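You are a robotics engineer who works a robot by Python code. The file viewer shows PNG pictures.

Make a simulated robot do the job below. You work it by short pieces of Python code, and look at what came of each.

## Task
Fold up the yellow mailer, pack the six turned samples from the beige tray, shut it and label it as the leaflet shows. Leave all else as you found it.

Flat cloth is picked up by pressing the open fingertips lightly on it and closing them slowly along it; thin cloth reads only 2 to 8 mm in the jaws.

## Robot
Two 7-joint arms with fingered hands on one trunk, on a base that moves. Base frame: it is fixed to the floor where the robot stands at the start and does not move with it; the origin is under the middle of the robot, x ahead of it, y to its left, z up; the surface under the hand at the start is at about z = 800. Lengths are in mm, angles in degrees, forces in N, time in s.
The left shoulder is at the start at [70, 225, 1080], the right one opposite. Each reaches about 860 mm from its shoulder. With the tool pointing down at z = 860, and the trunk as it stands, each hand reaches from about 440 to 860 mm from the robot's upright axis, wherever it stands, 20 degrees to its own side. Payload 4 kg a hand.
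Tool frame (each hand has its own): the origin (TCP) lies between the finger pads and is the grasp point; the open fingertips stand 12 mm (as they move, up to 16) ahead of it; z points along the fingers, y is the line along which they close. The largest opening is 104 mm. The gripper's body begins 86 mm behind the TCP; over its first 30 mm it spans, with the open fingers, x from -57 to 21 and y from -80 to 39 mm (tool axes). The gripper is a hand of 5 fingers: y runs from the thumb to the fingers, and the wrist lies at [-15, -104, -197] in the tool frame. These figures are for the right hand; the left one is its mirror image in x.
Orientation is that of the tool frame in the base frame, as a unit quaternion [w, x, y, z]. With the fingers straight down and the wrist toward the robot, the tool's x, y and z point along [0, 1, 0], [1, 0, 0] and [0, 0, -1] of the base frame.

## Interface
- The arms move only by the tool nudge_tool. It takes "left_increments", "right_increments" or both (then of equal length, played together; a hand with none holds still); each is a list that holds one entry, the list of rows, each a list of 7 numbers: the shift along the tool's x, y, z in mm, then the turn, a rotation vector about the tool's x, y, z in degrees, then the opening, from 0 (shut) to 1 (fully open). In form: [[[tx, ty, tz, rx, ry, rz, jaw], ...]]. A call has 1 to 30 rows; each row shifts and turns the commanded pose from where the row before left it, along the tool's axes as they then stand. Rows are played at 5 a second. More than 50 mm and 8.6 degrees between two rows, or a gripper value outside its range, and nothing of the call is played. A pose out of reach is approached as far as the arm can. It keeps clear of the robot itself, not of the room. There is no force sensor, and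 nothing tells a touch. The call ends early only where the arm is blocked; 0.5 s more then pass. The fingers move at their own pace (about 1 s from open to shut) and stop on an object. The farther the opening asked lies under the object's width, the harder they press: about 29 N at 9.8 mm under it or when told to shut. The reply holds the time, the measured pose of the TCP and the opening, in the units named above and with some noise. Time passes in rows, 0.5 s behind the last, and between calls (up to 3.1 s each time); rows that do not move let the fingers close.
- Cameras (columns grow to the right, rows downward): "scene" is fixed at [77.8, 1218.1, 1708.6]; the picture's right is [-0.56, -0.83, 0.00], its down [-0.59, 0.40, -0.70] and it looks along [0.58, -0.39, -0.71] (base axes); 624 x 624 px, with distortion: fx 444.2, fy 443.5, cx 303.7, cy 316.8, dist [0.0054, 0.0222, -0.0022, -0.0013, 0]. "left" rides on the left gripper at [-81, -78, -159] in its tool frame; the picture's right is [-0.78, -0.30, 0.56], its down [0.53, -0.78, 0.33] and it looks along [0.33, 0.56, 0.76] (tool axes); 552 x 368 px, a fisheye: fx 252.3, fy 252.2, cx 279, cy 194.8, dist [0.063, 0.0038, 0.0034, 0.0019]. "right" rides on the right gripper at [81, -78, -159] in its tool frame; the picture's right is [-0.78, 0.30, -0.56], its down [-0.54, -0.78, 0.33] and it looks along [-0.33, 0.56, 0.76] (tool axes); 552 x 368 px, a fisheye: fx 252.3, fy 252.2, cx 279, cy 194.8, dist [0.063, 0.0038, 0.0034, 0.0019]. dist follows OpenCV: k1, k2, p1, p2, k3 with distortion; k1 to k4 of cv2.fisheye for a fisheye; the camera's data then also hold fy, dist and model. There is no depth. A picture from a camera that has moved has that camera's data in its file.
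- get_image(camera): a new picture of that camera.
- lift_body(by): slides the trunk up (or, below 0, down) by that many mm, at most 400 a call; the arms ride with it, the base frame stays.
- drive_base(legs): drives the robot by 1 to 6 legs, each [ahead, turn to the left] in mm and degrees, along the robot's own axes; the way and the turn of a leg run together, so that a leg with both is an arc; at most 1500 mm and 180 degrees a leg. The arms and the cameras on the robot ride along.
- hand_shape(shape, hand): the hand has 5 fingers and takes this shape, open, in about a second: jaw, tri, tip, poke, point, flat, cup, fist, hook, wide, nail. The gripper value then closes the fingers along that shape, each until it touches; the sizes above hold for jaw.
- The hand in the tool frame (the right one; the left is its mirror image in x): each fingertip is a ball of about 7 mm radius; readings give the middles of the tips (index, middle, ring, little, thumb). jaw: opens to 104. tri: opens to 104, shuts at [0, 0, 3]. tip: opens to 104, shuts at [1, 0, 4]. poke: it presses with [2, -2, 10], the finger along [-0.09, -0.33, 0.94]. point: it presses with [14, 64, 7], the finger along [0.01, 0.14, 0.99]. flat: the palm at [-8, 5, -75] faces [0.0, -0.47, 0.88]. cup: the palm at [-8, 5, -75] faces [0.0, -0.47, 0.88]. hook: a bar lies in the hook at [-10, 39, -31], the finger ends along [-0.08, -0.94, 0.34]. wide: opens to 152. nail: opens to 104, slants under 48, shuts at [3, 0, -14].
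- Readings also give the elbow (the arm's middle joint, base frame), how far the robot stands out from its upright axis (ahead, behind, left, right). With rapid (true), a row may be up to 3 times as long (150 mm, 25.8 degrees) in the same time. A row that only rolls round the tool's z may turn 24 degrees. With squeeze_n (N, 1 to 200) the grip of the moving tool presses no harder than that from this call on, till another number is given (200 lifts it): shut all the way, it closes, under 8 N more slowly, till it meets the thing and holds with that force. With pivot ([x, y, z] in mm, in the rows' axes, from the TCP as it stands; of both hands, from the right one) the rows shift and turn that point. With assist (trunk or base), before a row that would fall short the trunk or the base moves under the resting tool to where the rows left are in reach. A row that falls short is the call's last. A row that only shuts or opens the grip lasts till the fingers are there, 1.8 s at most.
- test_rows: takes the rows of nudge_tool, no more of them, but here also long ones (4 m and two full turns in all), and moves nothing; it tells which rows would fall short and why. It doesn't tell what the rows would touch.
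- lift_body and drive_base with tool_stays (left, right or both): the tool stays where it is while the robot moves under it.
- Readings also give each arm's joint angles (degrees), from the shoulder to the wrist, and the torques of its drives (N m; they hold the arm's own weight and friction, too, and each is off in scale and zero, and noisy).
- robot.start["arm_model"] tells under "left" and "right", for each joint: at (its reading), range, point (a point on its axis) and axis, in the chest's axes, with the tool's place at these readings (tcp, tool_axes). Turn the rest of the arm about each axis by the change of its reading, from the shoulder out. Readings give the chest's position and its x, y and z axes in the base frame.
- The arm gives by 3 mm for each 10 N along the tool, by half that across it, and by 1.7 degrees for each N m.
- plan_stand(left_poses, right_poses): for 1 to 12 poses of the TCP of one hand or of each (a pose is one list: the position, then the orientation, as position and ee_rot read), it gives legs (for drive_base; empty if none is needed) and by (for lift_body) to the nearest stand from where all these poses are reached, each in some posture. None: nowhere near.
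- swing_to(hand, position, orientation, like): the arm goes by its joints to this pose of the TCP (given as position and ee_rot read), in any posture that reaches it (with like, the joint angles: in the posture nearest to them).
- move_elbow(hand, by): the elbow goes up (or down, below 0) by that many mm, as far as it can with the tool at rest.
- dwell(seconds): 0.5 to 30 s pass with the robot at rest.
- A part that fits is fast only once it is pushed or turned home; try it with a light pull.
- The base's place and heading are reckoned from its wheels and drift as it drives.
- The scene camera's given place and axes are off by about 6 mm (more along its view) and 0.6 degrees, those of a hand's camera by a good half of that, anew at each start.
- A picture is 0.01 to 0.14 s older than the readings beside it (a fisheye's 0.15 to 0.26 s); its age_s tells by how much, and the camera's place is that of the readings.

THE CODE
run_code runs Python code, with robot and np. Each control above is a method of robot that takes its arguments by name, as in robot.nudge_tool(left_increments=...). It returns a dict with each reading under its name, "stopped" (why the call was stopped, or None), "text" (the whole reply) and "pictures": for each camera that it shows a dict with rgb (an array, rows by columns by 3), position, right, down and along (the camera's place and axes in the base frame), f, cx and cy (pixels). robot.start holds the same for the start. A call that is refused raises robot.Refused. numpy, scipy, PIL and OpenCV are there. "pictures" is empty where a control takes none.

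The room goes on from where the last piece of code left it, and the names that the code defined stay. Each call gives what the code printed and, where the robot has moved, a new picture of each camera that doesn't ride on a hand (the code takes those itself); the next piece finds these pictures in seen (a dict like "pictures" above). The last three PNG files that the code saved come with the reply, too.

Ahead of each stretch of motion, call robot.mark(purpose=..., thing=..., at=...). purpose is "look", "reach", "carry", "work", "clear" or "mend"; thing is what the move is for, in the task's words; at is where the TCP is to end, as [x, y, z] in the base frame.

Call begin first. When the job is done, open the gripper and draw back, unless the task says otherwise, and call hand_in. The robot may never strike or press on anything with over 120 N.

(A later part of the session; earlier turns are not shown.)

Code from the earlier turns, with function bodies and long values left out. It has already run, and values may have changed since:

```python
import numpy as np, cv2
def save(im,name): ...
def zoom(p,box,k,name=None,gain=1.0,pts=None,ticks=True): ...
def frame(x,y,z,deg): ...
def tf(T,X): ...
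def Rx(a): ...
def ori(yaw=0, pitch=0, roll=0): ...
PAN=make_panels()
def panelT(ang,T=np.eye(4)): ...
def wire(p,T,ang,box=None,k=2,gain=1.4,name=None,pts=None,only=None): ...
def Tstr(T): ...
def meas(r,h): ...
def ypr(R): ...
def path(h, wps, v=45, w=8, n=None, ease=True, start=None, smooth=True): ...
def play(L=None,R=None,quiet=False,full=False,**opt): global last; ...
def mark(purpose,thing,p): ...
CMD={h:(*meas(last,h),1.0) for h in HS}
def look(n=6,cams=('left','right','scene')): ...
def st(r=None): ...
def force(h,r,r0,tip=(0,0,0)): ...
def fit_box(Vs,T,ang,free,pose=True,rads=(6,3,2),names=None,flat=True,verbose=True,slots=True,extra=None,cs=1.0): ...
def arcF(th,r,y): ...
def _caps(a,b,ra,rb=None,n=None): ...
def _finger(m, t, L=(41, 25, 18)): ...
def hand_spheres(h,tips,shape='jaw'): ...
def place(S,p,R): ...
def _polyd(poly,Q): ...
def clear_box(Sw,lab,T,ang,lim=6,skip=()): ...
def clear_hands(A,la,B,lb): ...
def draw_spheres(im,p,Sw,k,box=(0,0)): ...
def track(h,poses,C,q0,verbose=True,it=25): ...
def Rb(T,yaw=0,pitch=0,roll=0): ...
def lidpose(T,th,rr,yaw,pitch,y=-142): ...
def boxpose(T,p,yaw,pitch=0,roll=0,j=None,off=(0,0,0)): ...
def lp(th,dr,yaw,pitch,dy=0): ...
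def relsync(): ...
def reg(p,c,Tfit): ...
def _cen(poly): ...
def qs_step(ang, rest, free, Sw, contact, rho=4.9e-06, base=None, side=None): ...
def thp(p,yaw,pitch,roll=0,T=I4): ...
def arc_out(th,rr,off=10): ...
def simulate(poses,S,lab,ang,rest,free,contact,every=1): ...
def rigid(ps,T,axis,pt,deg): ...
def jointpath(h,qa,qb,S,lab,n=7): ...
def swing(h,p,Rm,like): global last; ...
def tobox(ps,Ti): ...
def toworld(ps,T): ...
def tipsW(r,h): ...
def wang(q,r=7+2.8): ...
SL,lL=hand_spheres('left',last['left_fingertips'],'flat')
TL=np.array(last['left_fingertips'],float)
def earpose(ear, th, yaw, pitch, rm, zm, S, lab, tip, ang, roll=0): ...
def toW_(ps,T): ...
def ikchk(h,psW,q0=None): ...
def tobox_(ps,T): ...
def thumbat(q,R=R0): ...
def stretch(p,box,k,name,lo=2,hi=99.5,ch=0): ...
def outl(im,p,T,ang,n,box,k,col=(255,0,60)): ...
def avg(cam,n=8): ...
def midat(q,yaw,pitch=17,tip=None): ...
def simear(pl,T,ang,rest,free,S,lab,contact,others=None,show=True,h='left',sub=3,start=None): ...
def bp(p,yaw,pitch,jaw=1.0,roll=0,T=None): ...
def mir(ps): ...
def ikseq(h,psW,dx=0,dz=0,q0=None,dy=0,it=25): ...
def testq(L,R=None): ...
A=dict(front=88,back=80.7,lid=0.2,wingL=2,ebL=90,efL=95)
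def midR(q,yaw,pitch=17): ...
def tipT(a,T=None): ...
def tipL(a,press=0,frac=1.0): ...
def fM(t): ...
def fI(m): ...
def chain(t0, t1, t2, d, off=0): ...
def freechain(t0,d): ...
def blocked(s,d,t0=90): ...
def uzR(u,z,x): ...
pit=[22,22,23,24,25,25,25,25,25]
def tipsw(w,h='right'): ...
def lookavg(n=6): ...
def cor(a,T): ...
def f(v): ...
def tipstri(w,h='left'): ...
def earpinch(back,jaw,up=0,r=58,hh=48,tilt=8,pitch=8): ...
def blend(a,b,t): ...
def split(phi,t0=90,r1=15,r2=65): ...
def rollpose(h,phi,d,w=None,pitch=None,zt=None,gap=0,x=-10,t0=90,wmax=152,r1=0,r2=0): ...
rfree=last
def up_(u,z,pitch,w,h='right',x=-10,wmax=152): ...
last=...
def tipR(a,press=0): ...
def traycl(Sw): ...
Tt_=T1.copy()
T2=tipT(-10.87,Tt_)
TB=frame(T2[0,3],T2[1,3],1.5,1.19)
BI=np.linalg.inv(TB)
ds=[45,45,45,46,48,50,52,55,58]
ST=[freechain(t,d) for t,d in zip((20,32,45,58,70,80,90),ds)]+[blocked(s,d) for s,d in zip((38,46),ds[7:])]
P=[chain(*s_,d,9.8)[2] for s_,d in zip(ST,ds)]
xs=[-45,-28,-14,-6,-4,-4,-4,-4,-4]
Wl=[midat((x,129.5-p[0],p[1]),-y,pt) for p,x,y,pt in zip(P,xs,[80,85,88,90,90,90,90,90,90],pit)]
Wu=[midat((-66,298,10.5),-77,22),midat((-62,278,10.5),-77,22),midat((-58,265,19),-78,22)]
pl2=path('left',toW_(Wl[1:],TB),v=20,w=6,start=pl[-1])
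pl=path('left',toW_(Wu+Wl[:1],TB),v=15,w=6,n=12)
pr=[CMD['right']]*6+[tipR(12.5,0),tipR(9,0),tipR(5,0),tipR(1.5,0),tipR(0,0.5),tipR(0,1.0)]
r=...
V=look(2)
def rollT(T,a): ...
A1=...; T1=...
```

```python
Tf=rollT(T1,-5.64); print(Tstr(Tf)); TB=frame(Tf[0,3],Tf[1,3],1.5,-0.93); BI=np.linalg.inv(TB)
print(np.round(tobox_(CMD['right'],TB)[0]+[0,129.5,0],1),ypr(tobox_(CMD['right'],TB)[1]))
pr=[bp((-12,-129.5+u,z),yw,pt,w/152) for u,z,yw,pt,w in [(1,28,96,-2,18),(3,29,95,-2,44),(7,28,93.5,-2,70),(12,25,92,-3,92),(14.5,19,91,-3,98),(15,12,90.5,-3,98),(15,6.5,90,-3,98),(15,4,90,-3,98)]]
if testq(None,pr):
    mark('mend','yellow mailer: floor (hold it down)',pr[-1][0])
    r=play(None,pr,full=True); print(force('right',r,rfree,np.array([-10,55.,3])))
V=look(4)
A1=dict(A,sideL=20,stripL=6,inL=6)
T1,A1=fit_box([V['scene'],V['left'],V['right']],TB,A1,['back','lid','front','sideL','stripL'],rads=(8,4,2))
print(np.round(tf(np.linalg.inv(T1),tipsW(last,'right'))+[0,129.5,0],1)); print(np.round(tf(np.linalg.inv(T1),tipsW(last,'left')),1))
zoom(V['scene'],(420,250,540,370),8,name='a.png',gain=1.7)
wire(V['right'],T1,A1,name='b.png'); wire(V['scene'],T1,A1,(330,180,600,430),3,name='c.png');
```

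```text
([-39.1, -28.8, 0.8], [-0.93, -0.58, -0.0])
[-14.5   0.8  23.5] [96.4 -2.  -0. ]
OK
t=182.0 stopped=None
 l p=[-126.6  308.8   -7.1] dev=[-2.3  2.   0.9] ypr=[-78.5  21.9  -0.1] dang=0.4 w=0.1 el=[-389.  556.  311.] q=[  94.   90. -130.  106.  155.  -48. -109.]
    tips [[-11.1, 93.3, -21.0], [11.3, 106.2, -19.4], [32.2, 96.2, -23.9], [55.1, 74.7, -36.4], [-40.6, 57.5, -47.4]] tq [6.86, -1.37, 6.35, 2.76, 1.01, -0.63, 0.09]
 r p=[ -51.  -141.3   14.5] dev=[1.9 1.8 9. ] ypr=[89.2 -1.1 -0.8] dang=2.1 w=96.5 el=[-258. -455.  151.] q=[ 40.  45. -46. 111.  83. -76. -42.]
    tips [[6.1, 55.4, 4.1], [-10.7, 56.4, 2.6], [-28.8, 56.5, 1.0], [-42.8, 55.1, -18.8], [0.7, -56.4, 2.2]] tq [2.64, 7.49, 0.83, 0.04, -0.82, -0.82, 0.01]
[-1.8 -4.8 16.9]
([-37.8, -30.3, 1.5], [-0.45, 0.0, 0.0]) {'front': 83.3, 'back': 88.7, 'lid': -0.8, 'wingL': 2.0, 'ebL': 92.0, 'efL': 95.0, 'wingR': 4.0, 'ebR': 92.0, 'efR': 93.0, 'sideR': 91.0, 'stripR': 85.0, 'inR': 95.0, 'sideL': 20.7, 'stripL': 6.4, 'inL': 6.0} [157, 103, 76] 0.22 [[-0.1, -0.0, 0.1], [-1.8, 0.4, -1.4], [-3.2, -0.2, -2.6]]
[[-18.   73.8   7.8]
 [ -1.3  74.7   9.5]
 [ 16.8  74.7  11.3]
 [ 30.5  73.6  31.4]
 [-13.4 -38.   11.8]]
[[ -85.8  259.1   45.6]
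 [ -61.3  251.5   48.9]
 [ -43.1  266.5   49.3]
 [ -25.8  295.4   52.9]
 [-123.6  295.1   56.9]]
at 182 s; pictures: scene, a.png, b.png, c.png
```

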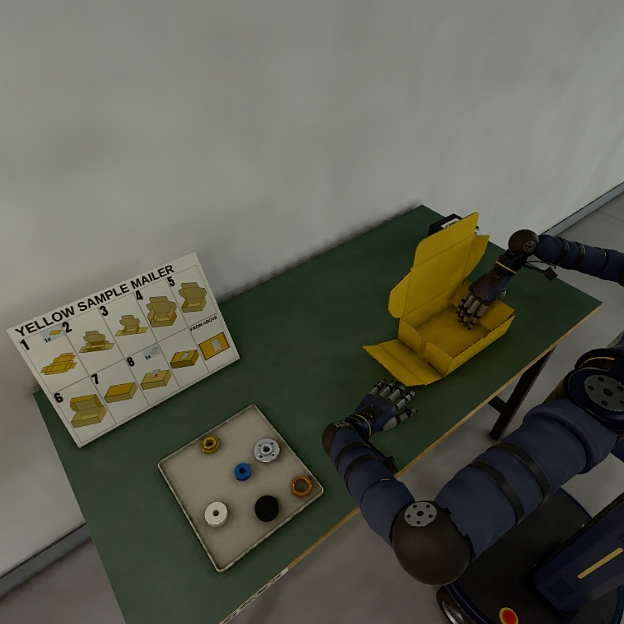

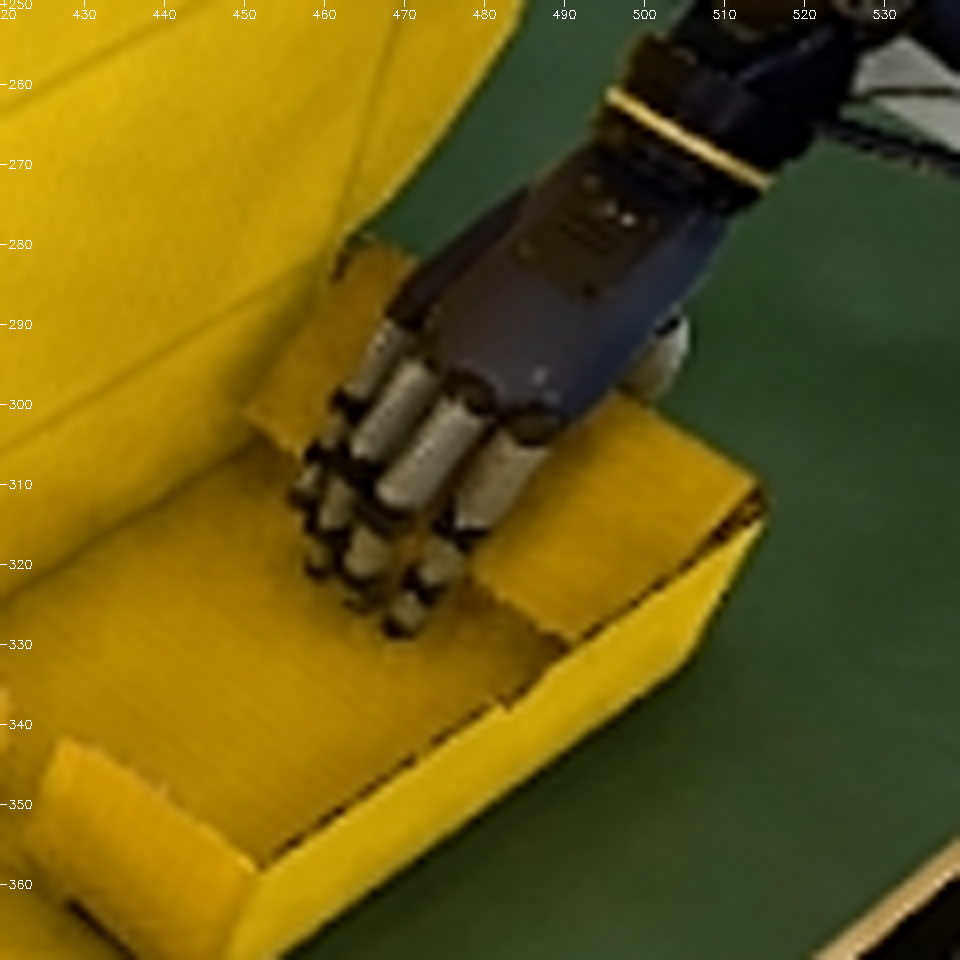

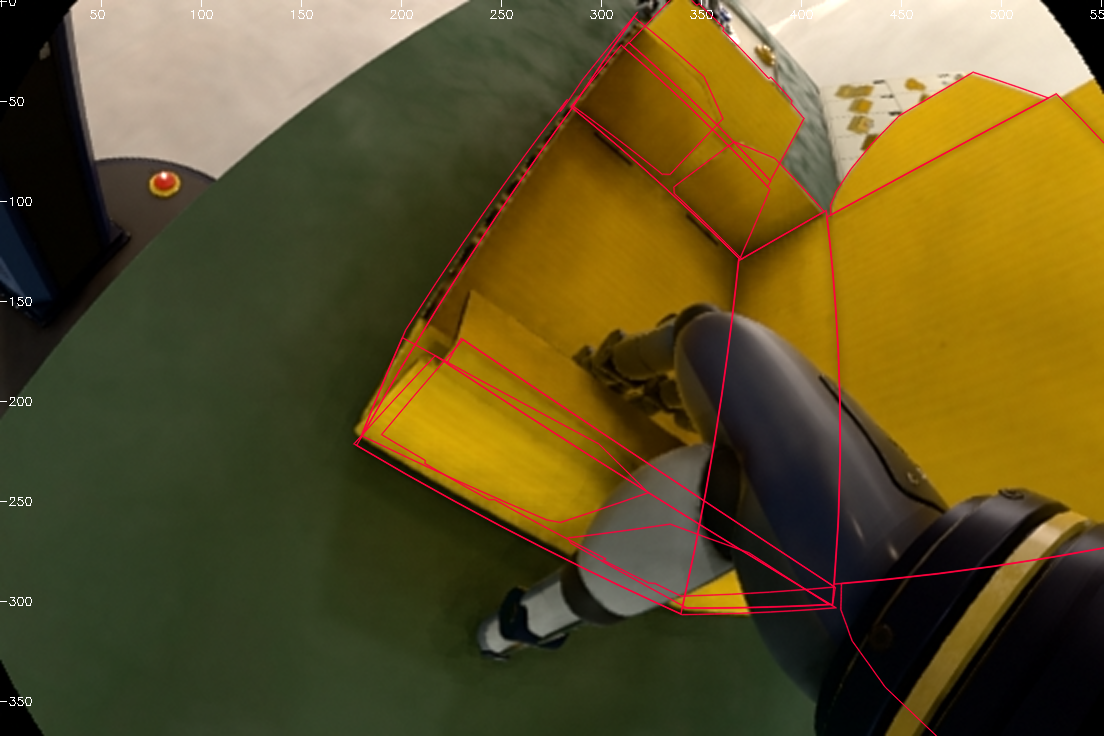

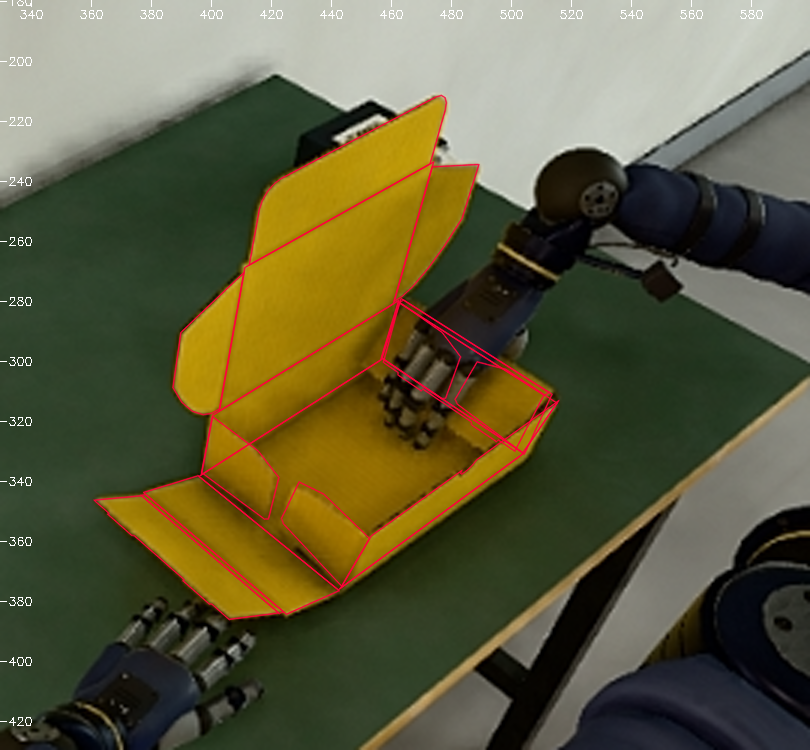

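```python
TB=T1; BI=np.linalg.inv(TB); A.update(front=83.3,back=88.3,lid=-0.5,sideR=87,stripR=55,inR=85,sideL=20.7,stripL=6,inL=6)
def frontpush(ang_,y,yaw,pitch,z):
    a=dict(A,front=ang_); M=panelT(a)['front']
    for x in np.arange(-160,-85,0.25):
        ps=midat((x,y,z),yaw,pitch); Sw=place(SL,ps[0],ps[1]); q=(Sw[:,:3]-M[:3,3])@M[:3,:3]
        dd=np.hypot(_polyd(PAN['front'][3],q[:,:2]),q[:,2]+0.7)-1.4-Sw[:,3]
        if dd.min()<=0: i=dd.argmin(); return ps,(str(lL[i]),np.round(Sw[i]))
FP,c=frontpush(90,-75,-58,20,52); print(np.round(FP[0]+FP[1]@TL[1]),c)
W=[midat((-56,238,74),-80,22),midat((-56,217,98),-81,23),midat((-70,203,108),-81,24),midat((-112,200,100),-81,24),midat((-142,170,80),-80,24),midat((-142,60,60),-78,23),midat((-130,-50,53),-66,21),(FP[0]+[-12,0,0],FP[1],1.0),FP]
pl=path('left',toW_(W,TB),v=30,w=6); print(len(pl))
Sr_,lr_=hand_spheres('right',last['right_fingertips']); RO=(place(Sr_,*meas(last,'right')),lr_)
ang,rest=simear(pl,TB,A,dict(front=83),['sideL','stripL','inL','front'],SL,lL,['sideL','inL','front'],RO,sub=2); print(rest)
PS=midat((-52,-128,90),-56,12); print(clear_hands(place(SL,*toW_([PS],TB)[0][:2]),lL,place(hand_spheres('right',tipsw(10))[0],*up_(4.6,28,3,0,x=0)[:2]),hand_spheres('right',tipsw(10))[1]),clear_box(place(SL,PS[0],PS[1]),lL,np.eye(4),dict(A,front=90,sideR=90,stripR=85,inR=95),lim=10))
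p2=path('left',toW_([(FP[0]+[-6,0,20],FP[1],1.0),(FP[0]+[4,-10,48],ori(-57,15,0),1.0),(PS[0]+[0,0,12],PS[1],1.0),PS],TB),v=20,start=pl[-1])
print(*ikseq('left',pl+p2)); testq(pl); testq(pl+p2)
```

```text
[-109.  -75.   52.] ('little', array([-91., -23.,  58.,   7.]))
18
0 [-86. 333.  -0.] {'sideL': 24, 'stripL': 9, 'inL': 8, 'front': 83} [('inL', 'middle')] {} (292, 'middle', 'middle')
1 [-83. 324.  18.] {'sideL': 32, 'stripL': 10, 'inL': 9, 'front': 83} [('inL', 'middle')] {} (284, 'middle', 'middle')
2 [-82. 304.  38.] {'sideL': 44, 'stripL': 11, 'inL': 10, 'front': 83} [('inL', 'middle')] {} (268, 'middle', 'middle')
3 [-99. 288.  47.] {'sideL': 52, 'stripL': 12, 'inL': 10, 'front': 83} [('inL', 'middle')] {} (259, 'middle', 'middle')
4 [-128.  287.   41.] {'sideL': 22, 'stripL': -1, 'inL': -1, 'front': 83} [] {} (266, 'middle', 'middle')
5 [-153.  278.   32.] {'sideL': 22, 'stripL': -1, 'inL': -1, 'front': 83} [] {} (266, 'middle', 'middle')
6 [-169.  257.   19.] {'sideL': 22, 'stripL': -1, 'inL': -1, 'front': 83} [] {} (253, 'middle', 'index')
7 [-170.  234.   13.] {'sideL': 22, 'stripL': -1, 'inL': -1, 'front': 83} [] {} (232, 'middle', 'index')
8 [-171.  206.    7.] {'sideL': 22, 'stripL': -1, 'inL': -1, 'front': 83} [] {} (208, 'middle', 'index')
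9 [-171.  176.    3.] {'sideL': 22, 'stripL': -1, 'inL': -1, 'front': 83} [] {} (184, 'middle', 'index')
10 [-172.  147.    0.] {'sideL': 22, 'stripL': -1, 'inL': -1, 'front': 83} [] {} (160, 'ring', 'index')
11 [-173.  119.   -1.] {'sideL': 22, 'stripL': -1, 'inL': -1, 'front': 83} [] {} (138, 'ring', 'index')
12 [-174.   90.   -2.] {'sideL': 22, 'stripL': -1, 'inL': -1, 'front': 83} [] {} (117, 'ring', 'index')
13 [-176.   61.   -3.] {'sideL': 22, 'stripL': -1, 'inL': -1, 'front': 83} [] {} (99, 'ring', 'index')
14 [-178.   35.   -3.] {'sideL': 22, 'stripL': -1, 'inL': -1, 'front': 83} [] {} (86, 'ring', 'index')
15 [-179.    8.   -3.] {'sideL': 22, 'stripL': -1, 'inL': -1, 'front': 83} [] {} (76, 'ring', 'index')
16 [-180.   -3.   -3.] {'sideL': 22, 'stripL': -1, 'inL': -1, 'front': 83} [] {} (72, 'ring', 'index')
17 [-168.   -2.   -3.] {'sideL': 22, 'stripL': -1, 'inL': -1, 'front': 91} [('front', 'little')] {} (60, 'ring', 'index')
{'front': 83, 'sideL': np.float64(24.8182509583943)}
(15, 'ring', 'index') {'index-front': 6, 'middle-efR': 9, 'index-efR': 8, 'middle-sideR': 5, 'index-sideR': 4, 'middle-stripR': 2, 'index-stripR': 2, 'middle-inR': 5, 'index-inR': 6}
[72 45 46  1 10 35 65] 54.1 [ 45  24 -75 135  23 -76  41] [-189.  334.  110.]
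left hand would fall short: row 16, 17 (row 16: joint 4 at its end (1 is at the shoulder); short by 28.0 mm and 5.0 degrees; another posture of the arm reaches the last pose; with assist the robot looks for a place from which the rows are in reach)
left hand would fall short: row 16, 17, 20, 21, 22 (row 16: joint 4 at its end (1 is at the shoulder); short by 28.0 mm and 5.0 degrees; another posture of the arm reaches the last pose; with assist the robot looks for a place from which the rows are in reach)
at 182 s; pictures: scene
```

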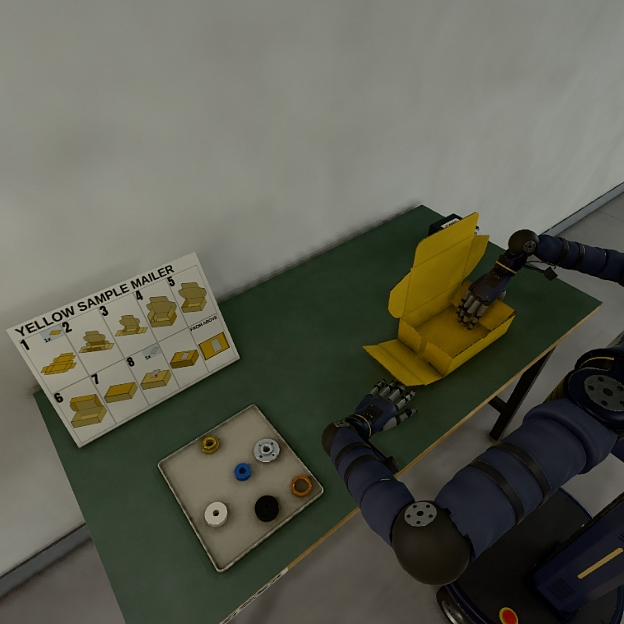

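```python
RS,lRS=hand_spheres('right',tipsw(10)); RSq=up_(4.6,28,3,0,x=8); RO2=(place(RS,RSq[0],RSq[1]),lRS)
AF=dict(A,front=90,sideR=90,stripR=85,inR=95,sideL=24,stripL=0,inL=0)
print(clear_box(RO2[0],lRS,TB,AF,lim=14,skip=('sideR','inR','stripR','efR','ebR')))
for yaw in (-56,-64,-72):
    PS=midat((-52,-128,90),yaw,12); w=toW_([PS],TB)[0]
    print(yaw,clear_hands(place(SL,w[0],w[1]),lL,*RO2),np.round(PS[0]+PS[1]@TL[0]),round(np.linalg.norm(w[0]+w[1]@[15,-104,-197]-[-416,225,330])))
FP,c=frontpush(90,-85,-76,22,50); print(np.round(FP[0]+FP[1]@TL[1]),c)
W=[midat((-56,238,74),-80,22),midat((-56,217,98),-81,23),midat((-70,203,108),-81,24),midat((-112,200,100),-81,24),midat((-144,170,78),-81,24),midat((-144,60,56),-80,23),midat((-142,-60,51),-77,22),(FP[0]+[-11,3,0],FP[1],1.0),FP]
pl=path('left',toW_(W,TB),v=30,w=6); print(len(pl))
for p in pl[5:]: print(np.round(tf(BI,p[0]+p[1]@TL[1])),clear_box(place(SL,p[0],p[1]),lL,TB,dict(A,sideL=24,stripL=0,inL=0),lim=10),clear_hands(place(SL,p[0],p[1]),lL,*RO))
PS=midat((-52,-128,90),-62,12)
p2=path('left',toW_([midat((-130,-90,75),-76,21),midat((-112,-104,103),-73,18),midat((-72,-122,108),-66,14),(PS[0]+[0,0,10],PS[1],1.0),PS],TB),v=22,start=pl[-1])
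for p in p2: print(np.round(tf(BI,p[0]+p[1]@TL[1])),clear_box(place(SL,p[0],p[1]),lL,TB,AF,lim=8),clear_hands(place(SL,p[0],p[1]),lL,*RO2))
print(*ikseq('left',pl+p2)); testq(pl); testq(pl+p2)
```

```text
{}
-56 (22, 'ring', 'palm') [ -78. -131.   90.] 286
-64 (15, 'little', 'index') [ -78. -127.   90.] 297
-72 (8, 'little', 'index') [ -77. -124.   90.] 316
[-124.  -85.   50.] ('little', array([-90., -41.,  55.,   7.]))
17
[-131.  190.   90.] {} (265, 'middle', 'middle')
[-144.  168.   77.] {} (250, 'middle', 'index')
[-144.  143.   69.] {} (228, 'middle', 'index')
[-144.  113.   63.] {} (202, 'middle', 'index')
[-144.   82.   58.] {'little-front': 9} (176, 'ring', 'index')
[-144.   53.   56.] {'little-front': 9} (152, 'ring', 'index')
[-144.   24.   54.] {'little-front': 9} (131, 'ring', 'index')
[-143.   -5.   53.] {'little-front': 10} (113, 'ring', 'index')
[-143.  -34.   52.] {'little-front': 10} (98, 'ring', 'index')
[-142.  -63.   51.] {'little-front': 10} (83, 'little', 'index')
[-135.  -82.   50.] {'little-front': 3} (69, 'little', 'index')
[-124.  -85.   50.] {'little-front': -7, 'ring-front': 9} (59, 'little', 'index')
[-127.  -86.   57.] {'little-front': 2} (94, 'little', 'index')
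[-130.  -89.   71.] {'little-front': 5} (94, 'little', 'index')
[-125.  -95.   89.] {} (85, 'little', 'index')
[-113. -104.  103.] {} (71, 'little', 'index')
[ -92. -114.  108.] {} (52, 'little', 'index')
[ -67. -124.  107.] {} (28, 'ring', 'palm')
[ -52. -128.   98.] {} (16, 'little', 'index')
[ -52. -128.   90.] {'index-front': 5, 'index-efR': 8, 'middle-sideR': 5, 'index-sideR': 4, 'middle-stripR': 2, 'index-stripR': 1, 'middle-inR': 5, 'index-inR': 5} (17, 'little', 'index')
[85 48 47  3 10 42 65] 0.0 [ 44  27 -71 134  31 -70  31] [-196.  349.  110.]
OK
OK
at 182 s; pictures: scene
```

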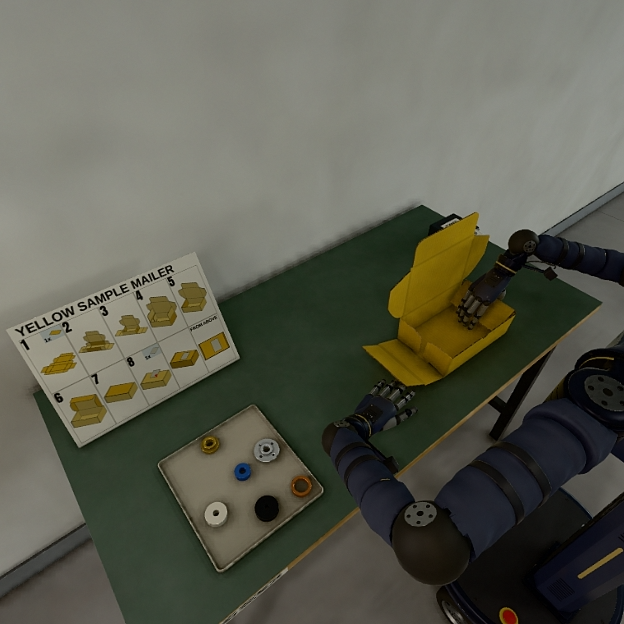

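```python
mark('mend','yellow mailer: front wall (push it upright)',pl[-1][0])
r=play(pl,None,full=True)
V=look(3)
A1=dict(A,front=89,sideL=24,stripL=0,inL=0)
T1,A1=fit_box([V['scene'],V['left'],V['right']],TB,A1,['back','lid','front','sideL'],rads=(6,4,2))
wire(V['scene'],T1,A1,(330,180,600,430),3,name='a.png')
wire(V['right'],T1,A1,name='b.png'); wire(V['left'],T1,A1,name='c.png');
```

```text
t=186.7 stopped=None
 l p=[-196.8  -27.8   -5.8] dev=[-1.6  1.   0.7] ypr=[-76.5  22.    0.1] dang=0.1 w=0.1 el=[-123.  376.  315.] q=[  92.   32. -139.  136.  151.   34.  -78.]
    tips [[-11.9, 93.6, -20.8], [10.1, 107.2, -19.6], [32.2, 96.2, -23.9], [54.2, 75.8, -36.6], [-40.6, 57.5, -47.4]] tq [14.2, 0.11, 4.96, 3.25, -0.5, 0.61, 0.11]
 r p=[ -52.2 -141.9   15.9] dev=[ 0.8  1.2 10.4] ypr=[89.2 -0.7 -0.7] dang=2.4 w=96.3 el=[-255. -457.  145.] q=[ 41.  45. -46. 111.  84. -77. -42.]
    tips [[6.2, 56.1, 3.4], [-11.5, 56.5, 3.6], [-28.8, 56.5, 1.0], [-42.8, 55.1, -18.8], [0.7, -56.4, 2.2]] tq [2.73, 6.27, 0.37, 0.13, -0.7, -0.56, 0.0]
([-39.2, -28.8, 1.5], [-0.66, 0.0, 0.0]) {'front': 87.1, 'back': 88.2, 'lid': -0.4, 'wingL': 2.0, 'ebL': 92.0, 'efL': 95.0, 'wingR': 4.0, 'ebR': 92.0, 'efR': 93.0, 'sideR': 87.0, 'stripR': 55.0, 'inR': 85.0, 'sideL': 23.8, 'stripL': 0.0, 'inL': 0.0} [105, 24, 85] 0.17 [[-0.1, 0.0, 0.0], [0.2, -0.7, -0.7], [-1.7, 0.6, -1.4]]
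at 187 s; pictures: scene, a.png, b.png, c.png
```

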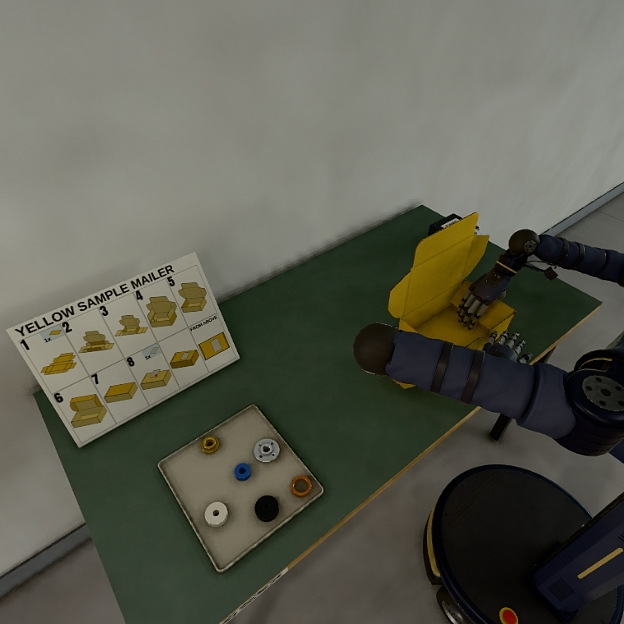

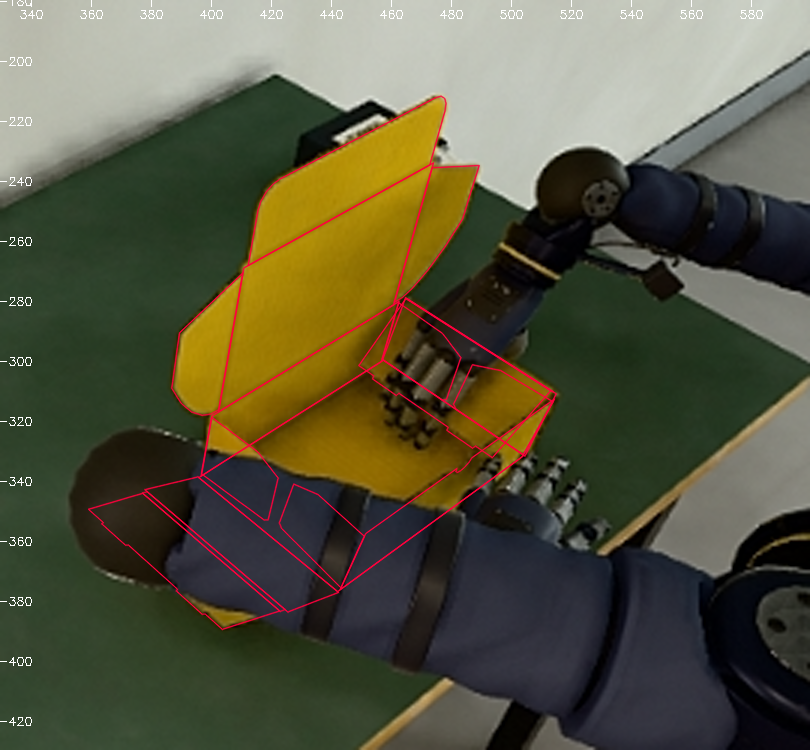

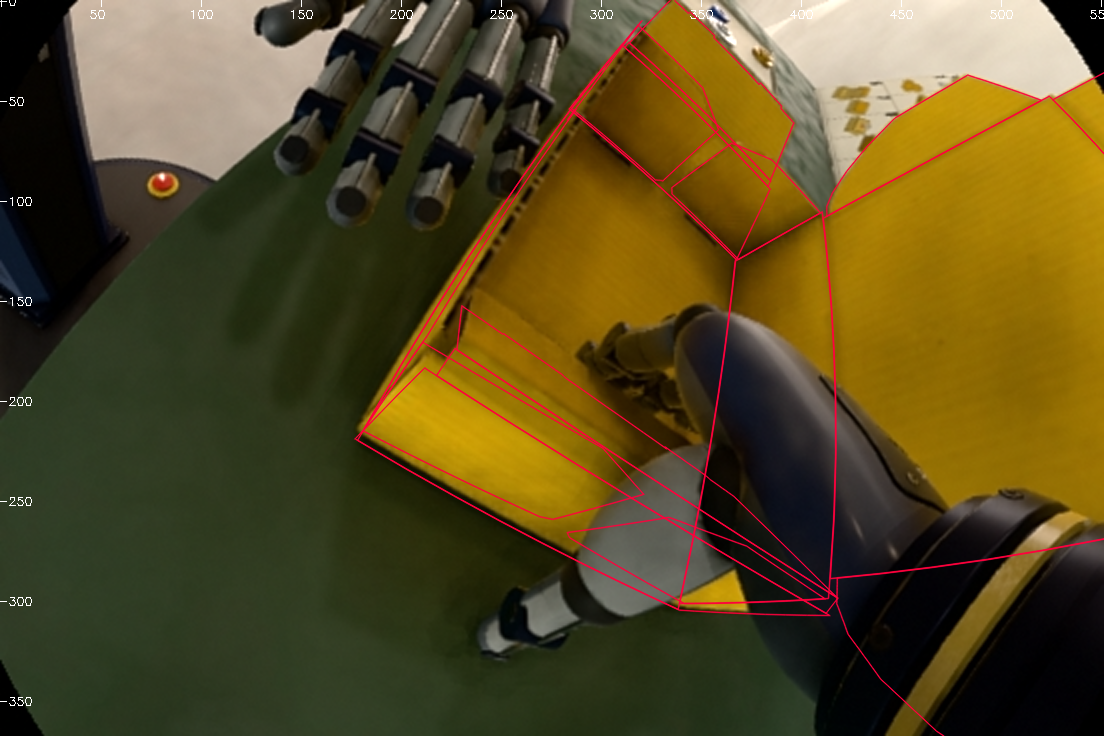

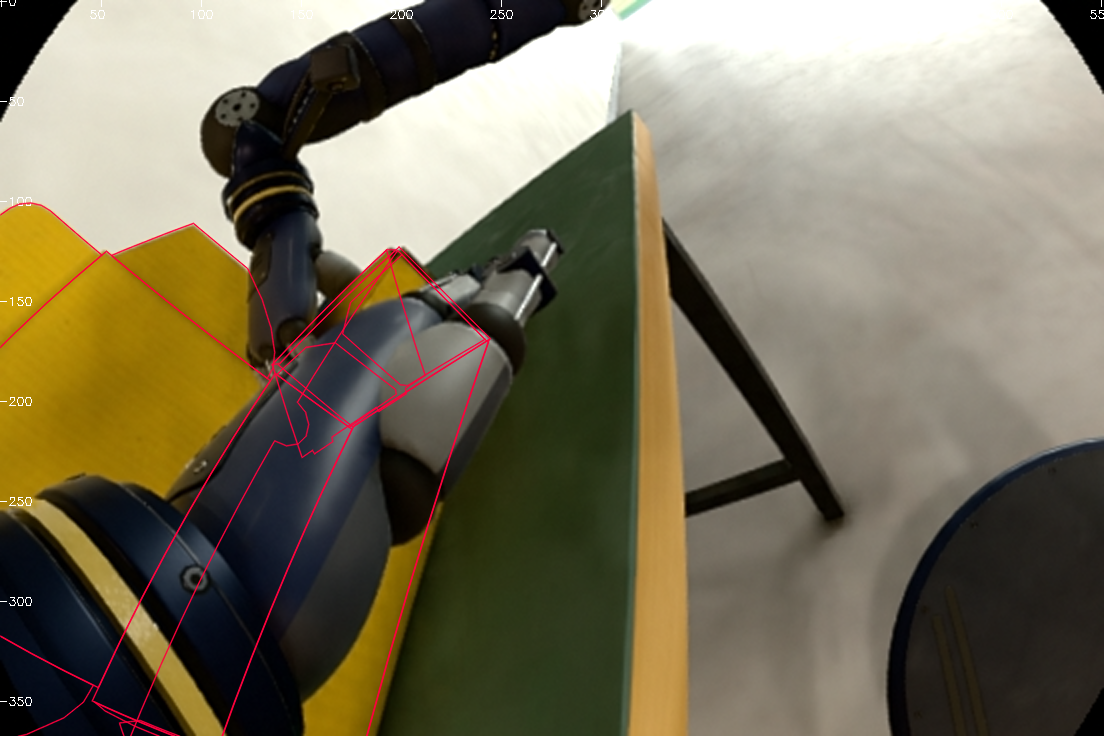

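```python
TB=frame(-38.6,-29.4,1.5,-0.55); BI=np.linalg.inv(TB)
print(np.round(tf(BI,tipsW(last,'right'))+[0,129.5,0],1), np.round(tobox_(CMD['right'],TB)[0]))
def fing(uf,zf,w,pitch,h='right',x=-13,wmax=152):
    s=-1 if h=='right' else 1; R=ori(-s*90,pitch,0); tp=tipsw(max(w,8.5),h)
    q=np.array([x,s*(129.5-uf),zf])-R@(tp[1]*[0,1,1]); return toW_([(q,R,w/wmax)],TB)[0]
seq=[(72,4,98,-3),(72,12,90,-2),(71.5,19,80,-1),(70.5,27,72,0),(68,38,64,1),(63,46,57,2),(55,46,49,3),(46,39,39,3),(36,32,29,3),(27,28,20,3),(19,27,11,3),(15.5,27,4,3),(15.5,27,0,3),(15.5,27,0,3),(15.5,27,0,3)]
pr=[fing(*s_) for s_ in seq]
RO2=(place(RS,pr[-1][0],pr[-1][1]),lRS)
for yaw in (-52,-56,-60):
    PS=midat((-63,-128,90),yaw,12); w=toW_([PS],TB)[0]
    print(yaw,clear_hands(place(SL,w[0],w[1]),lL,*RO2),np.round(PS[0]+PS[1]@TL[0]),round(np.linalg.norm(w[0]+w[1]@[15,-104,-197]-[-416,225,330])))
if testq(None,pr):
    mark('mend','yellow mailer: right inner wall',pr[-1][0])
    r=play(None,pr,full=True,squeeze_n=12); print(force('right',r,rfree,np.array([0,0.,3])))
V=look(4)
A1=dict(A,front=89,sideL=24,stripL=0,inL=0,sideR=90,stripR=80,inR=100)
T1,A1=fit_box([V['scene'],V['left'],V['right']],TB,A1,['back','lid','front','sideL'],rads=(6,4,2))
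print(np.round(tf(np.linalg.inv(T1),tipsW(last,'right'))+[0,129.5,0],1))
zoom(V['scene'],(420,250,540,370),8,name='a.png',gain=1.7)
wire(V['right'],T1,A1,name='b.png'); zoom(V['right'],(175,130,265,215),10,'c.png',1.1);
```

```text
[[-18.4  73.   10.2]
 [ -0.7  73.3  10.2]
 [ 16.6  73.2  13. ]
 [ 30.3  72.   33. ]
 [-13.4 -39.5  12.9]] [ -13. -114.    4.]
-52 (14, 'ring', 'index') [ -88. -133.   90.] 275
-56 (13, 'ring', 'index') [ -89. -131.   90.] 277
-60 (12, 'ring', 'index') [ -89. -129.   90.] 282
OK
t=190.6 stopped=None
 l p=[-194.2  -28.6   -4.6] dev=[1.1 0.2 1.9] ypr=[-76.5  21.9  -0.2] dang=0.2 w=0.1 el=[-122.  378.  313.] q=[  92.   32. -139.  136.  151.   34.  -77.]
    tips [[-10.7, 91.9, -18.6], [10.1, 107.2, -19.6], [32.2, 96.2, -23.9], [55.2, 76.5, -38.2], [-40.6, 57.5, -47.4]] tq [12.83, 0.06, 4.76, 3.72, -0.56, 0.22, 0.1]
 r p=[ -52.3 -155.3   31.8] dev=[ 0.5 -0.1  0.1] ypr=[89.4  2.9  0.3] dang=0.3 w=38.6 el=[-267. -466.  151.] q=[ 39.  48. -42. 111.  90. -77. -45.]
    tips [[6.1, 27.0, 4.3], [-10.6, 26.6, 4.4], [-28.1, 28.2, -0.5], [-42.7, 24.8, -12.8], [0.0, -22.8, 1.6]] tq [7.53, 6.86, 7.08, 2.08, 0.48, 0.49, 0.04]
[-1.7 -1.1  0.2]
([-41.7, -26.2, 1.5], [-5.67, 0.0, 0.0]) {'front': 113.4, 'back': 83.7, 'lid': 4.5, 'wingL': 2.0, 'ebL': 92.0, 'efL': 95.0, 'wingR': 4.0, 'ebR': 92.0, 'efR': 93.0, 'sideR': 90.0, 'stripR': 80.0, 'inR': 100.0, 'sideL': 42.8, 'stripL': 0.0, 'inL': 0.0} [42, 3, 15] 0.38 [[0.0, -0.0, -0.0], [-0.3, 0.2, -0.2], [1.3, -1.4, -1.3]]
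[[ -6.3  26.5  27.4]
 [ 10.4  27.6  27.2]
 [ 27.7  30.5  32.1]
 [ 42.7  27.8  44.1]
 [  4.2 -22.6  27.6]]
at 191 s; pictures: scene, a.png, b.png, c.png
```

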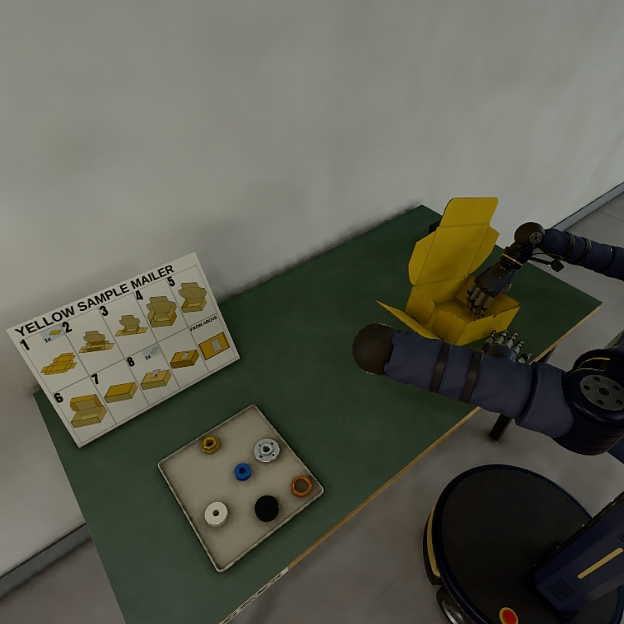

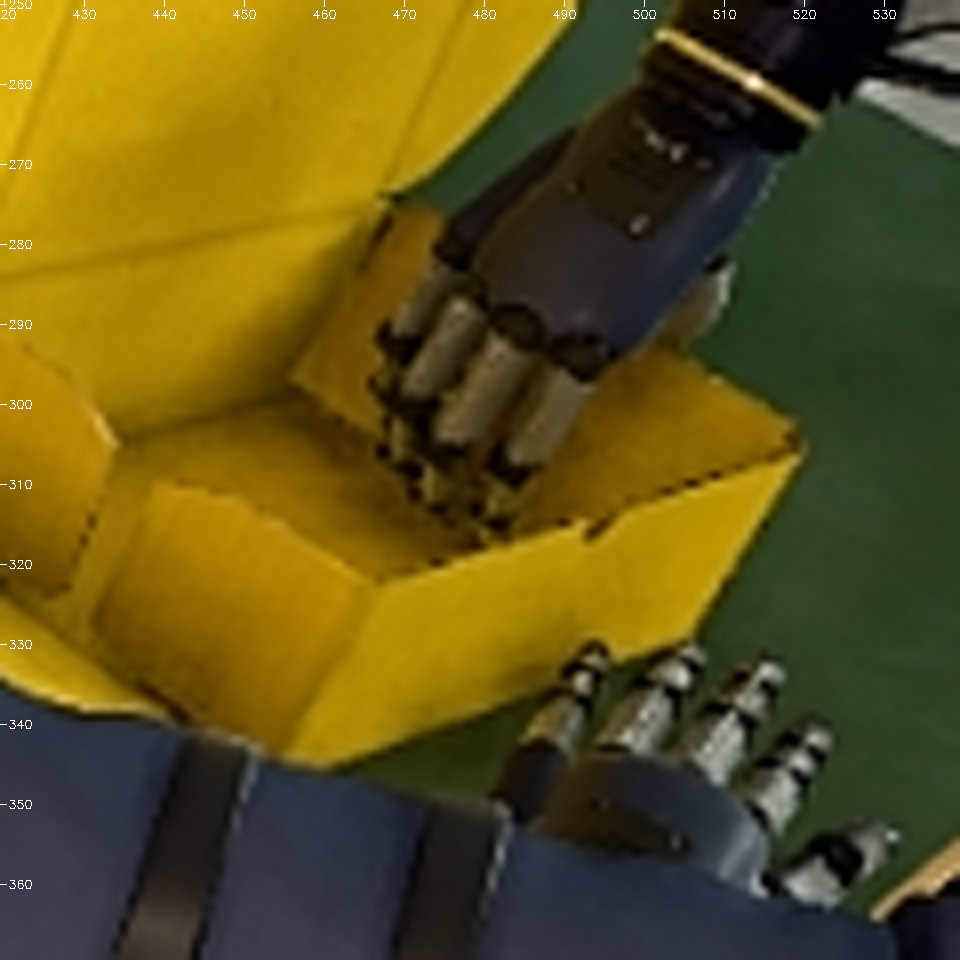

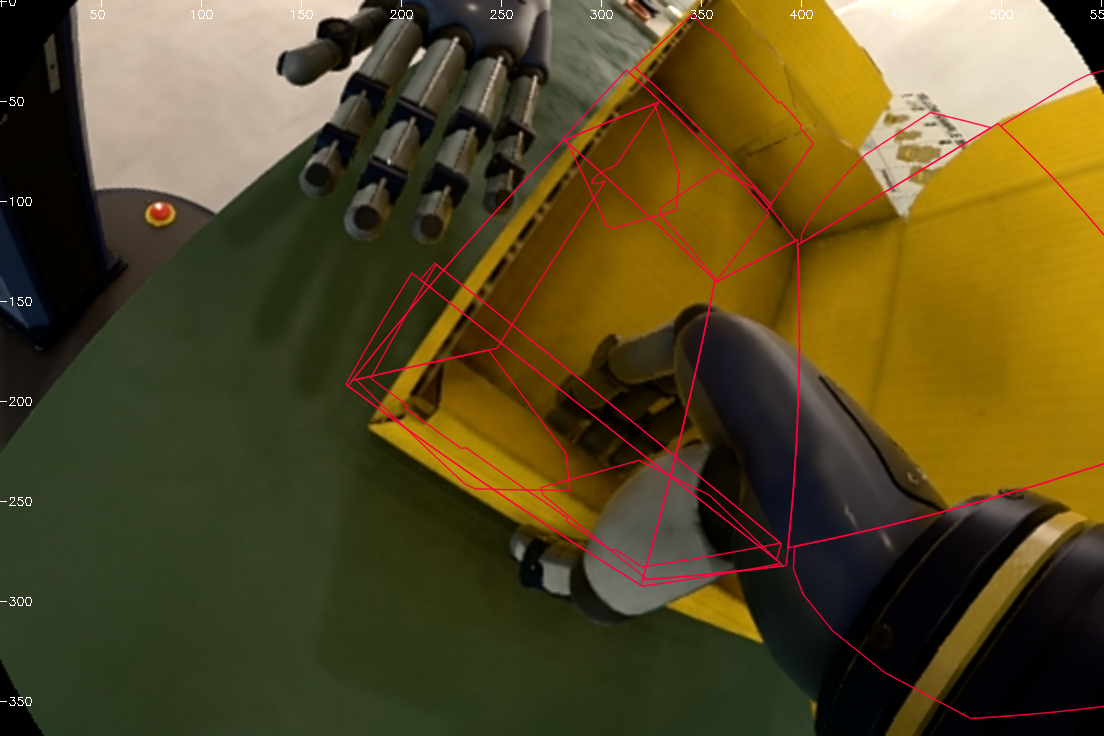

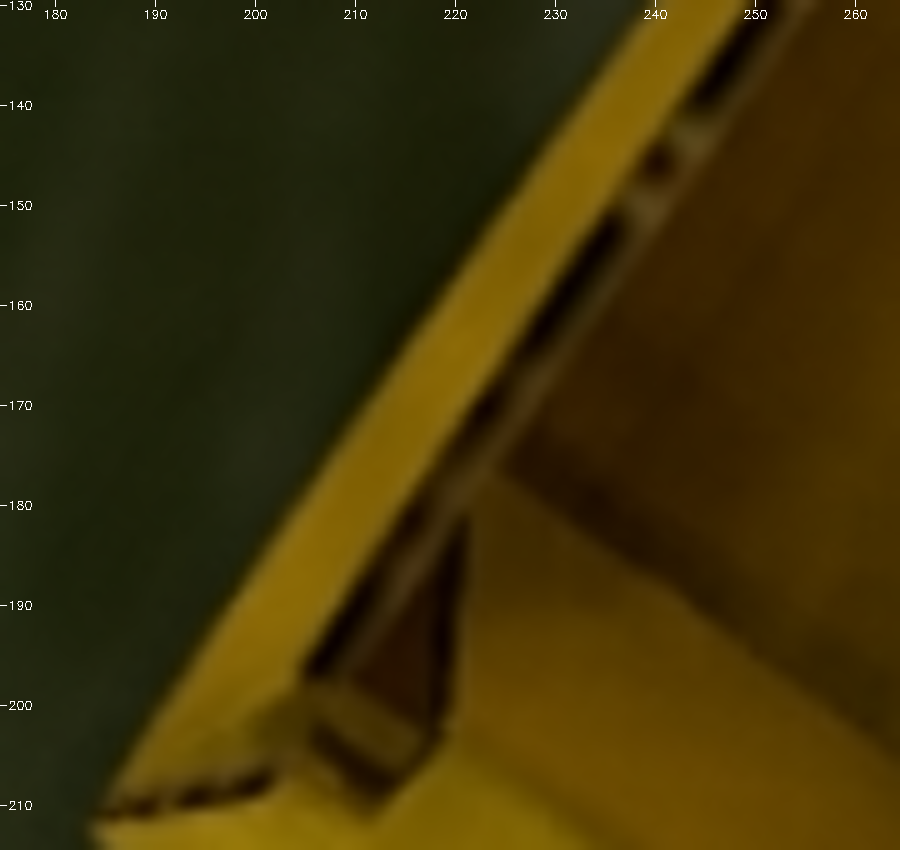

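```python
V=look(4); st()
res=[]
for a0,y0 in ((12,-8),(18,-8),(15,-3)):
    A1=dict(A,front=86,back=86,sideL=24,stripL=0,inL=0)
    T0=rollT(TB@np.linalg.inv(frame(0,129.5,0,0))@frame(0,0,0,y0)@frame(0,129.5,0,0),a0)
    res.append(fit_box6([V['scene'],V['left'],V['right']],T0,A1,['back','lid','front','sideL'],rads=(14,10,6,4,2),names=[n for n in PAN if n not in('sideR','stripR','inR')]))
T1,A1=res[0]
wire(V['scene'],T1,A1,(330,180,600,430),3,name='a.png')
wire(V['right'],T1,A1,name='b.png'); wire(V['left'],T1,A1,name='c.png');
```

```text
l cmd [-195.3  -28.8   -6.5] cam dev [-0.4  0.5  1.1] rot [-0.08  0.15  0.06] meas dev [1.1 0.2 1.9] w 0.1 idx [-10.7, 91.9, -18.6] th [-40.6, 57.5, -47.4] tq [12.83, 0.06, 4.76, 3.72, -0.56, 0.22, 0.1]
  r cmd [ -52.8 -155.2   31.7] cam dev [-0.6 -1.1 -0.3] rot [-0.03  0.18 -0.07] meas dev [ 0.5 -0.1  0.1] w 38.6 idx [6.1, 27.0, 4.3] th [0.0, -22.8, 1.6] tq [7.53, 6.86, 7.08, 2.08, 0.48, 0.49, 0.04]
([-33.4, -41.5, 46.2], [-2.14, 1.95, 18.45]) {'front': 87.1, 'back': 86.4, 'lid': 0.9, 'wingL': 2.0, 'ebL': 92.0, 'efL': 95.0, 'wingR': 4.0, 'ebR': 92.0, 'efR': 93.0, 'sideR': 87.0, 'stripR': 55.0, 'inR': 85.0, 'sideL': 24.1, 'stripL': 0.0, 'inL': 0.0} [136, 38, 69] 0.17 [[-0.1, 0.0, 0.0], [-0.5, -0.3, -0.1], [-1.6, 0.0, -1.1]]
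([-32.4, -42.4, 45.9], [-2.24, 2.14, 18.54]) {'front': 85.1, 'back': 86.8, 'lid': 0.9, 'wingL': 2.0, 'ebL': 92.0, 'efL': 95.0, 'wingR': 4.0, 'ebR': 92.0, 'efR': 93.0, 'sideR': 87.0, 'stripR': 55.0, 'inR': 85.0, 'sideL': 23.7, 'stripL': 0.0, 'inL': 0.0} [135, 38, 67] 0.18 [[-0.0, 0.1, -0.0], [-0.5, -1.3, 0.3], [0.3, 0.7, 0.3]]
([-32.4, -42.4, 45.9], [-2.24, 2.13, 18.54]) {'front': 85.2, 'back': 86.8, 'lid': 0.9, 'wingL': 2.0, 'ebL': 92.0, 'efL': 95.0, 'wingR': 4.0, 'ebR': 92.0, 'efR': 93.0, 'sideR': 87.0, 'stripR': 55.0, 'inR': 85.0, 'sideL': 23.7, 'stripL': 0.0, 'inL': 0.0} [135, 38, 67] 0.18 [[-0.0, 0.1, -0.0], [-0.5, -1.3, 0.3], [0.3, 0.7, 0.3]]
at 191 s; pictures: a.png, b.png, c.png
```

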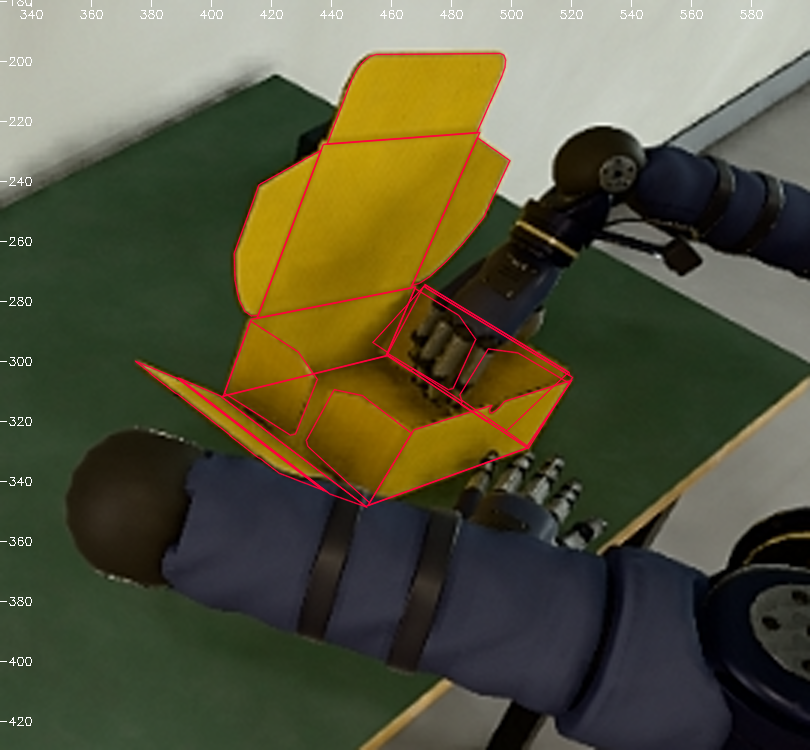

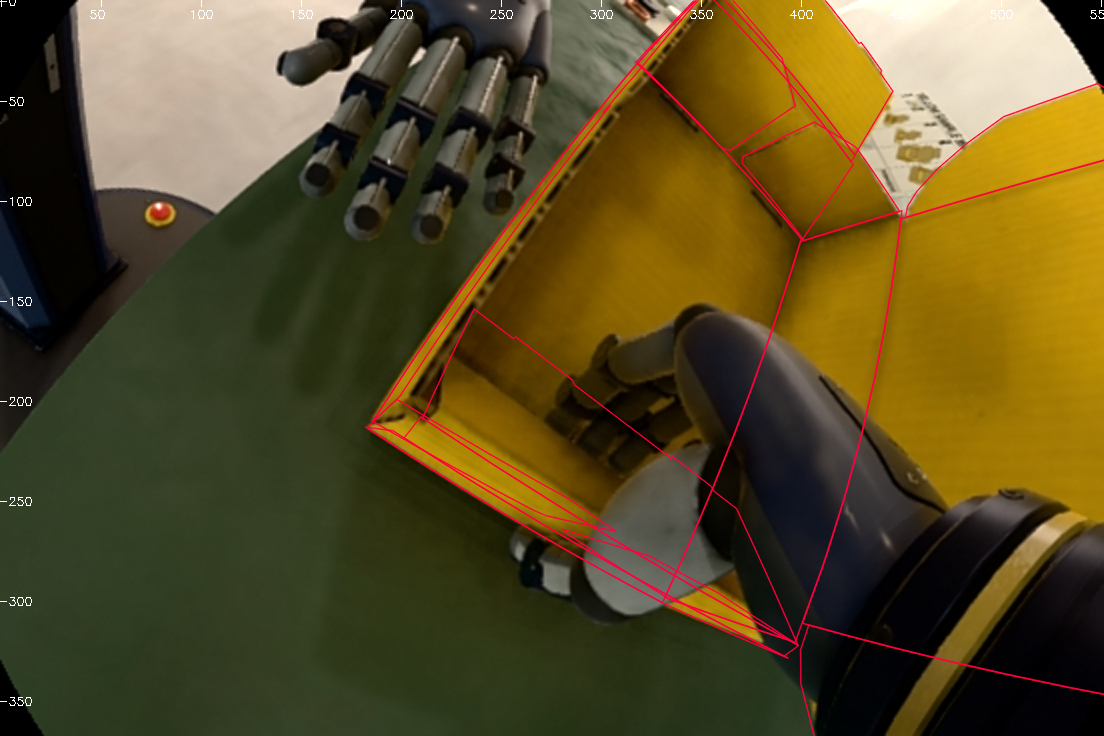

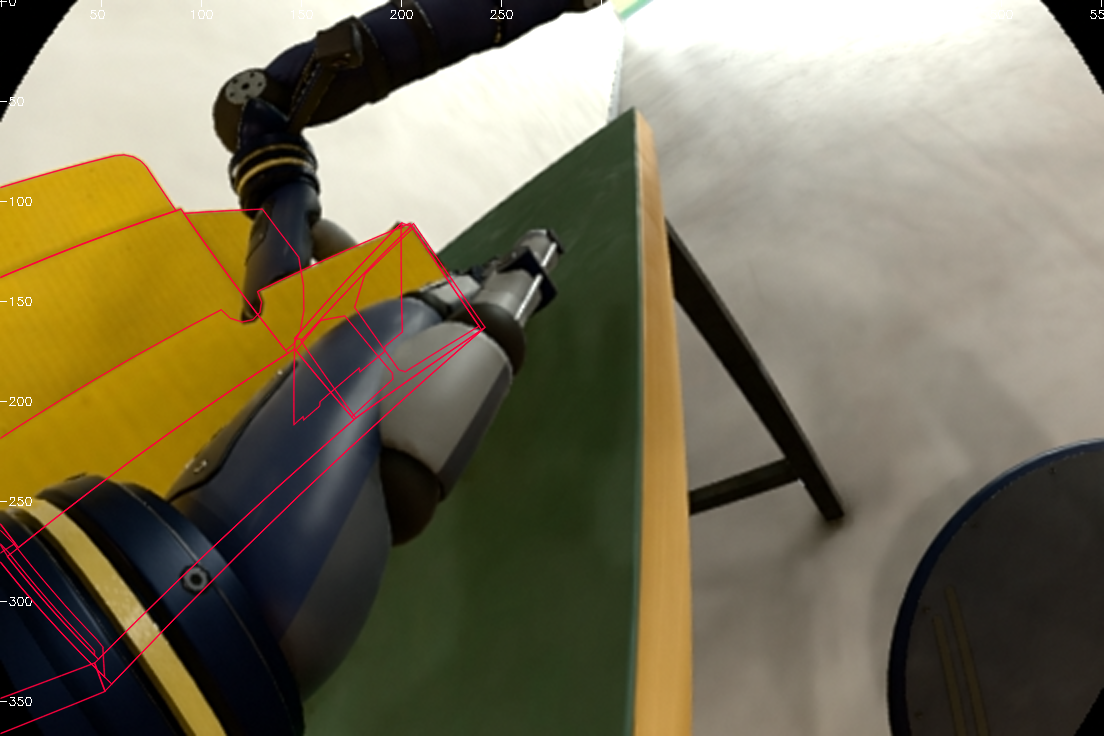

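```python
T1,A1=res[1]; V=look(8)
zoom(V['right'],(175,150,335,270),8,'a.png',1.5)
im=stretch(V['scene'],(440,262,530,340),12,None,lo=2); save(im,'b.png')
I1=np.linalg.inv(T1); print(np.round(tf(I1,tipsW(last,'right'))+[0,129.5,0],1)); print(np.round(tf(T1,[[-81.5,-129.5,-1.5],[81.5,-129.5,-1.5],[81.5,129.5,-1.5]]),1))
```

```text
[[-21.7  41.7  10.6]
 [ -5.   42.   11. ]
 [ 12.3  45.5  15.7]
 [ 26.6  46.1  28.7]
 [-14.2  -5.2  26.9]]
[[-120.1 -161.4    6.4]
 [  42.6 -167.8    0.3]
 [  55.3   77.5   82.6]]
at 191 s; pictures: a.png, b.png
```

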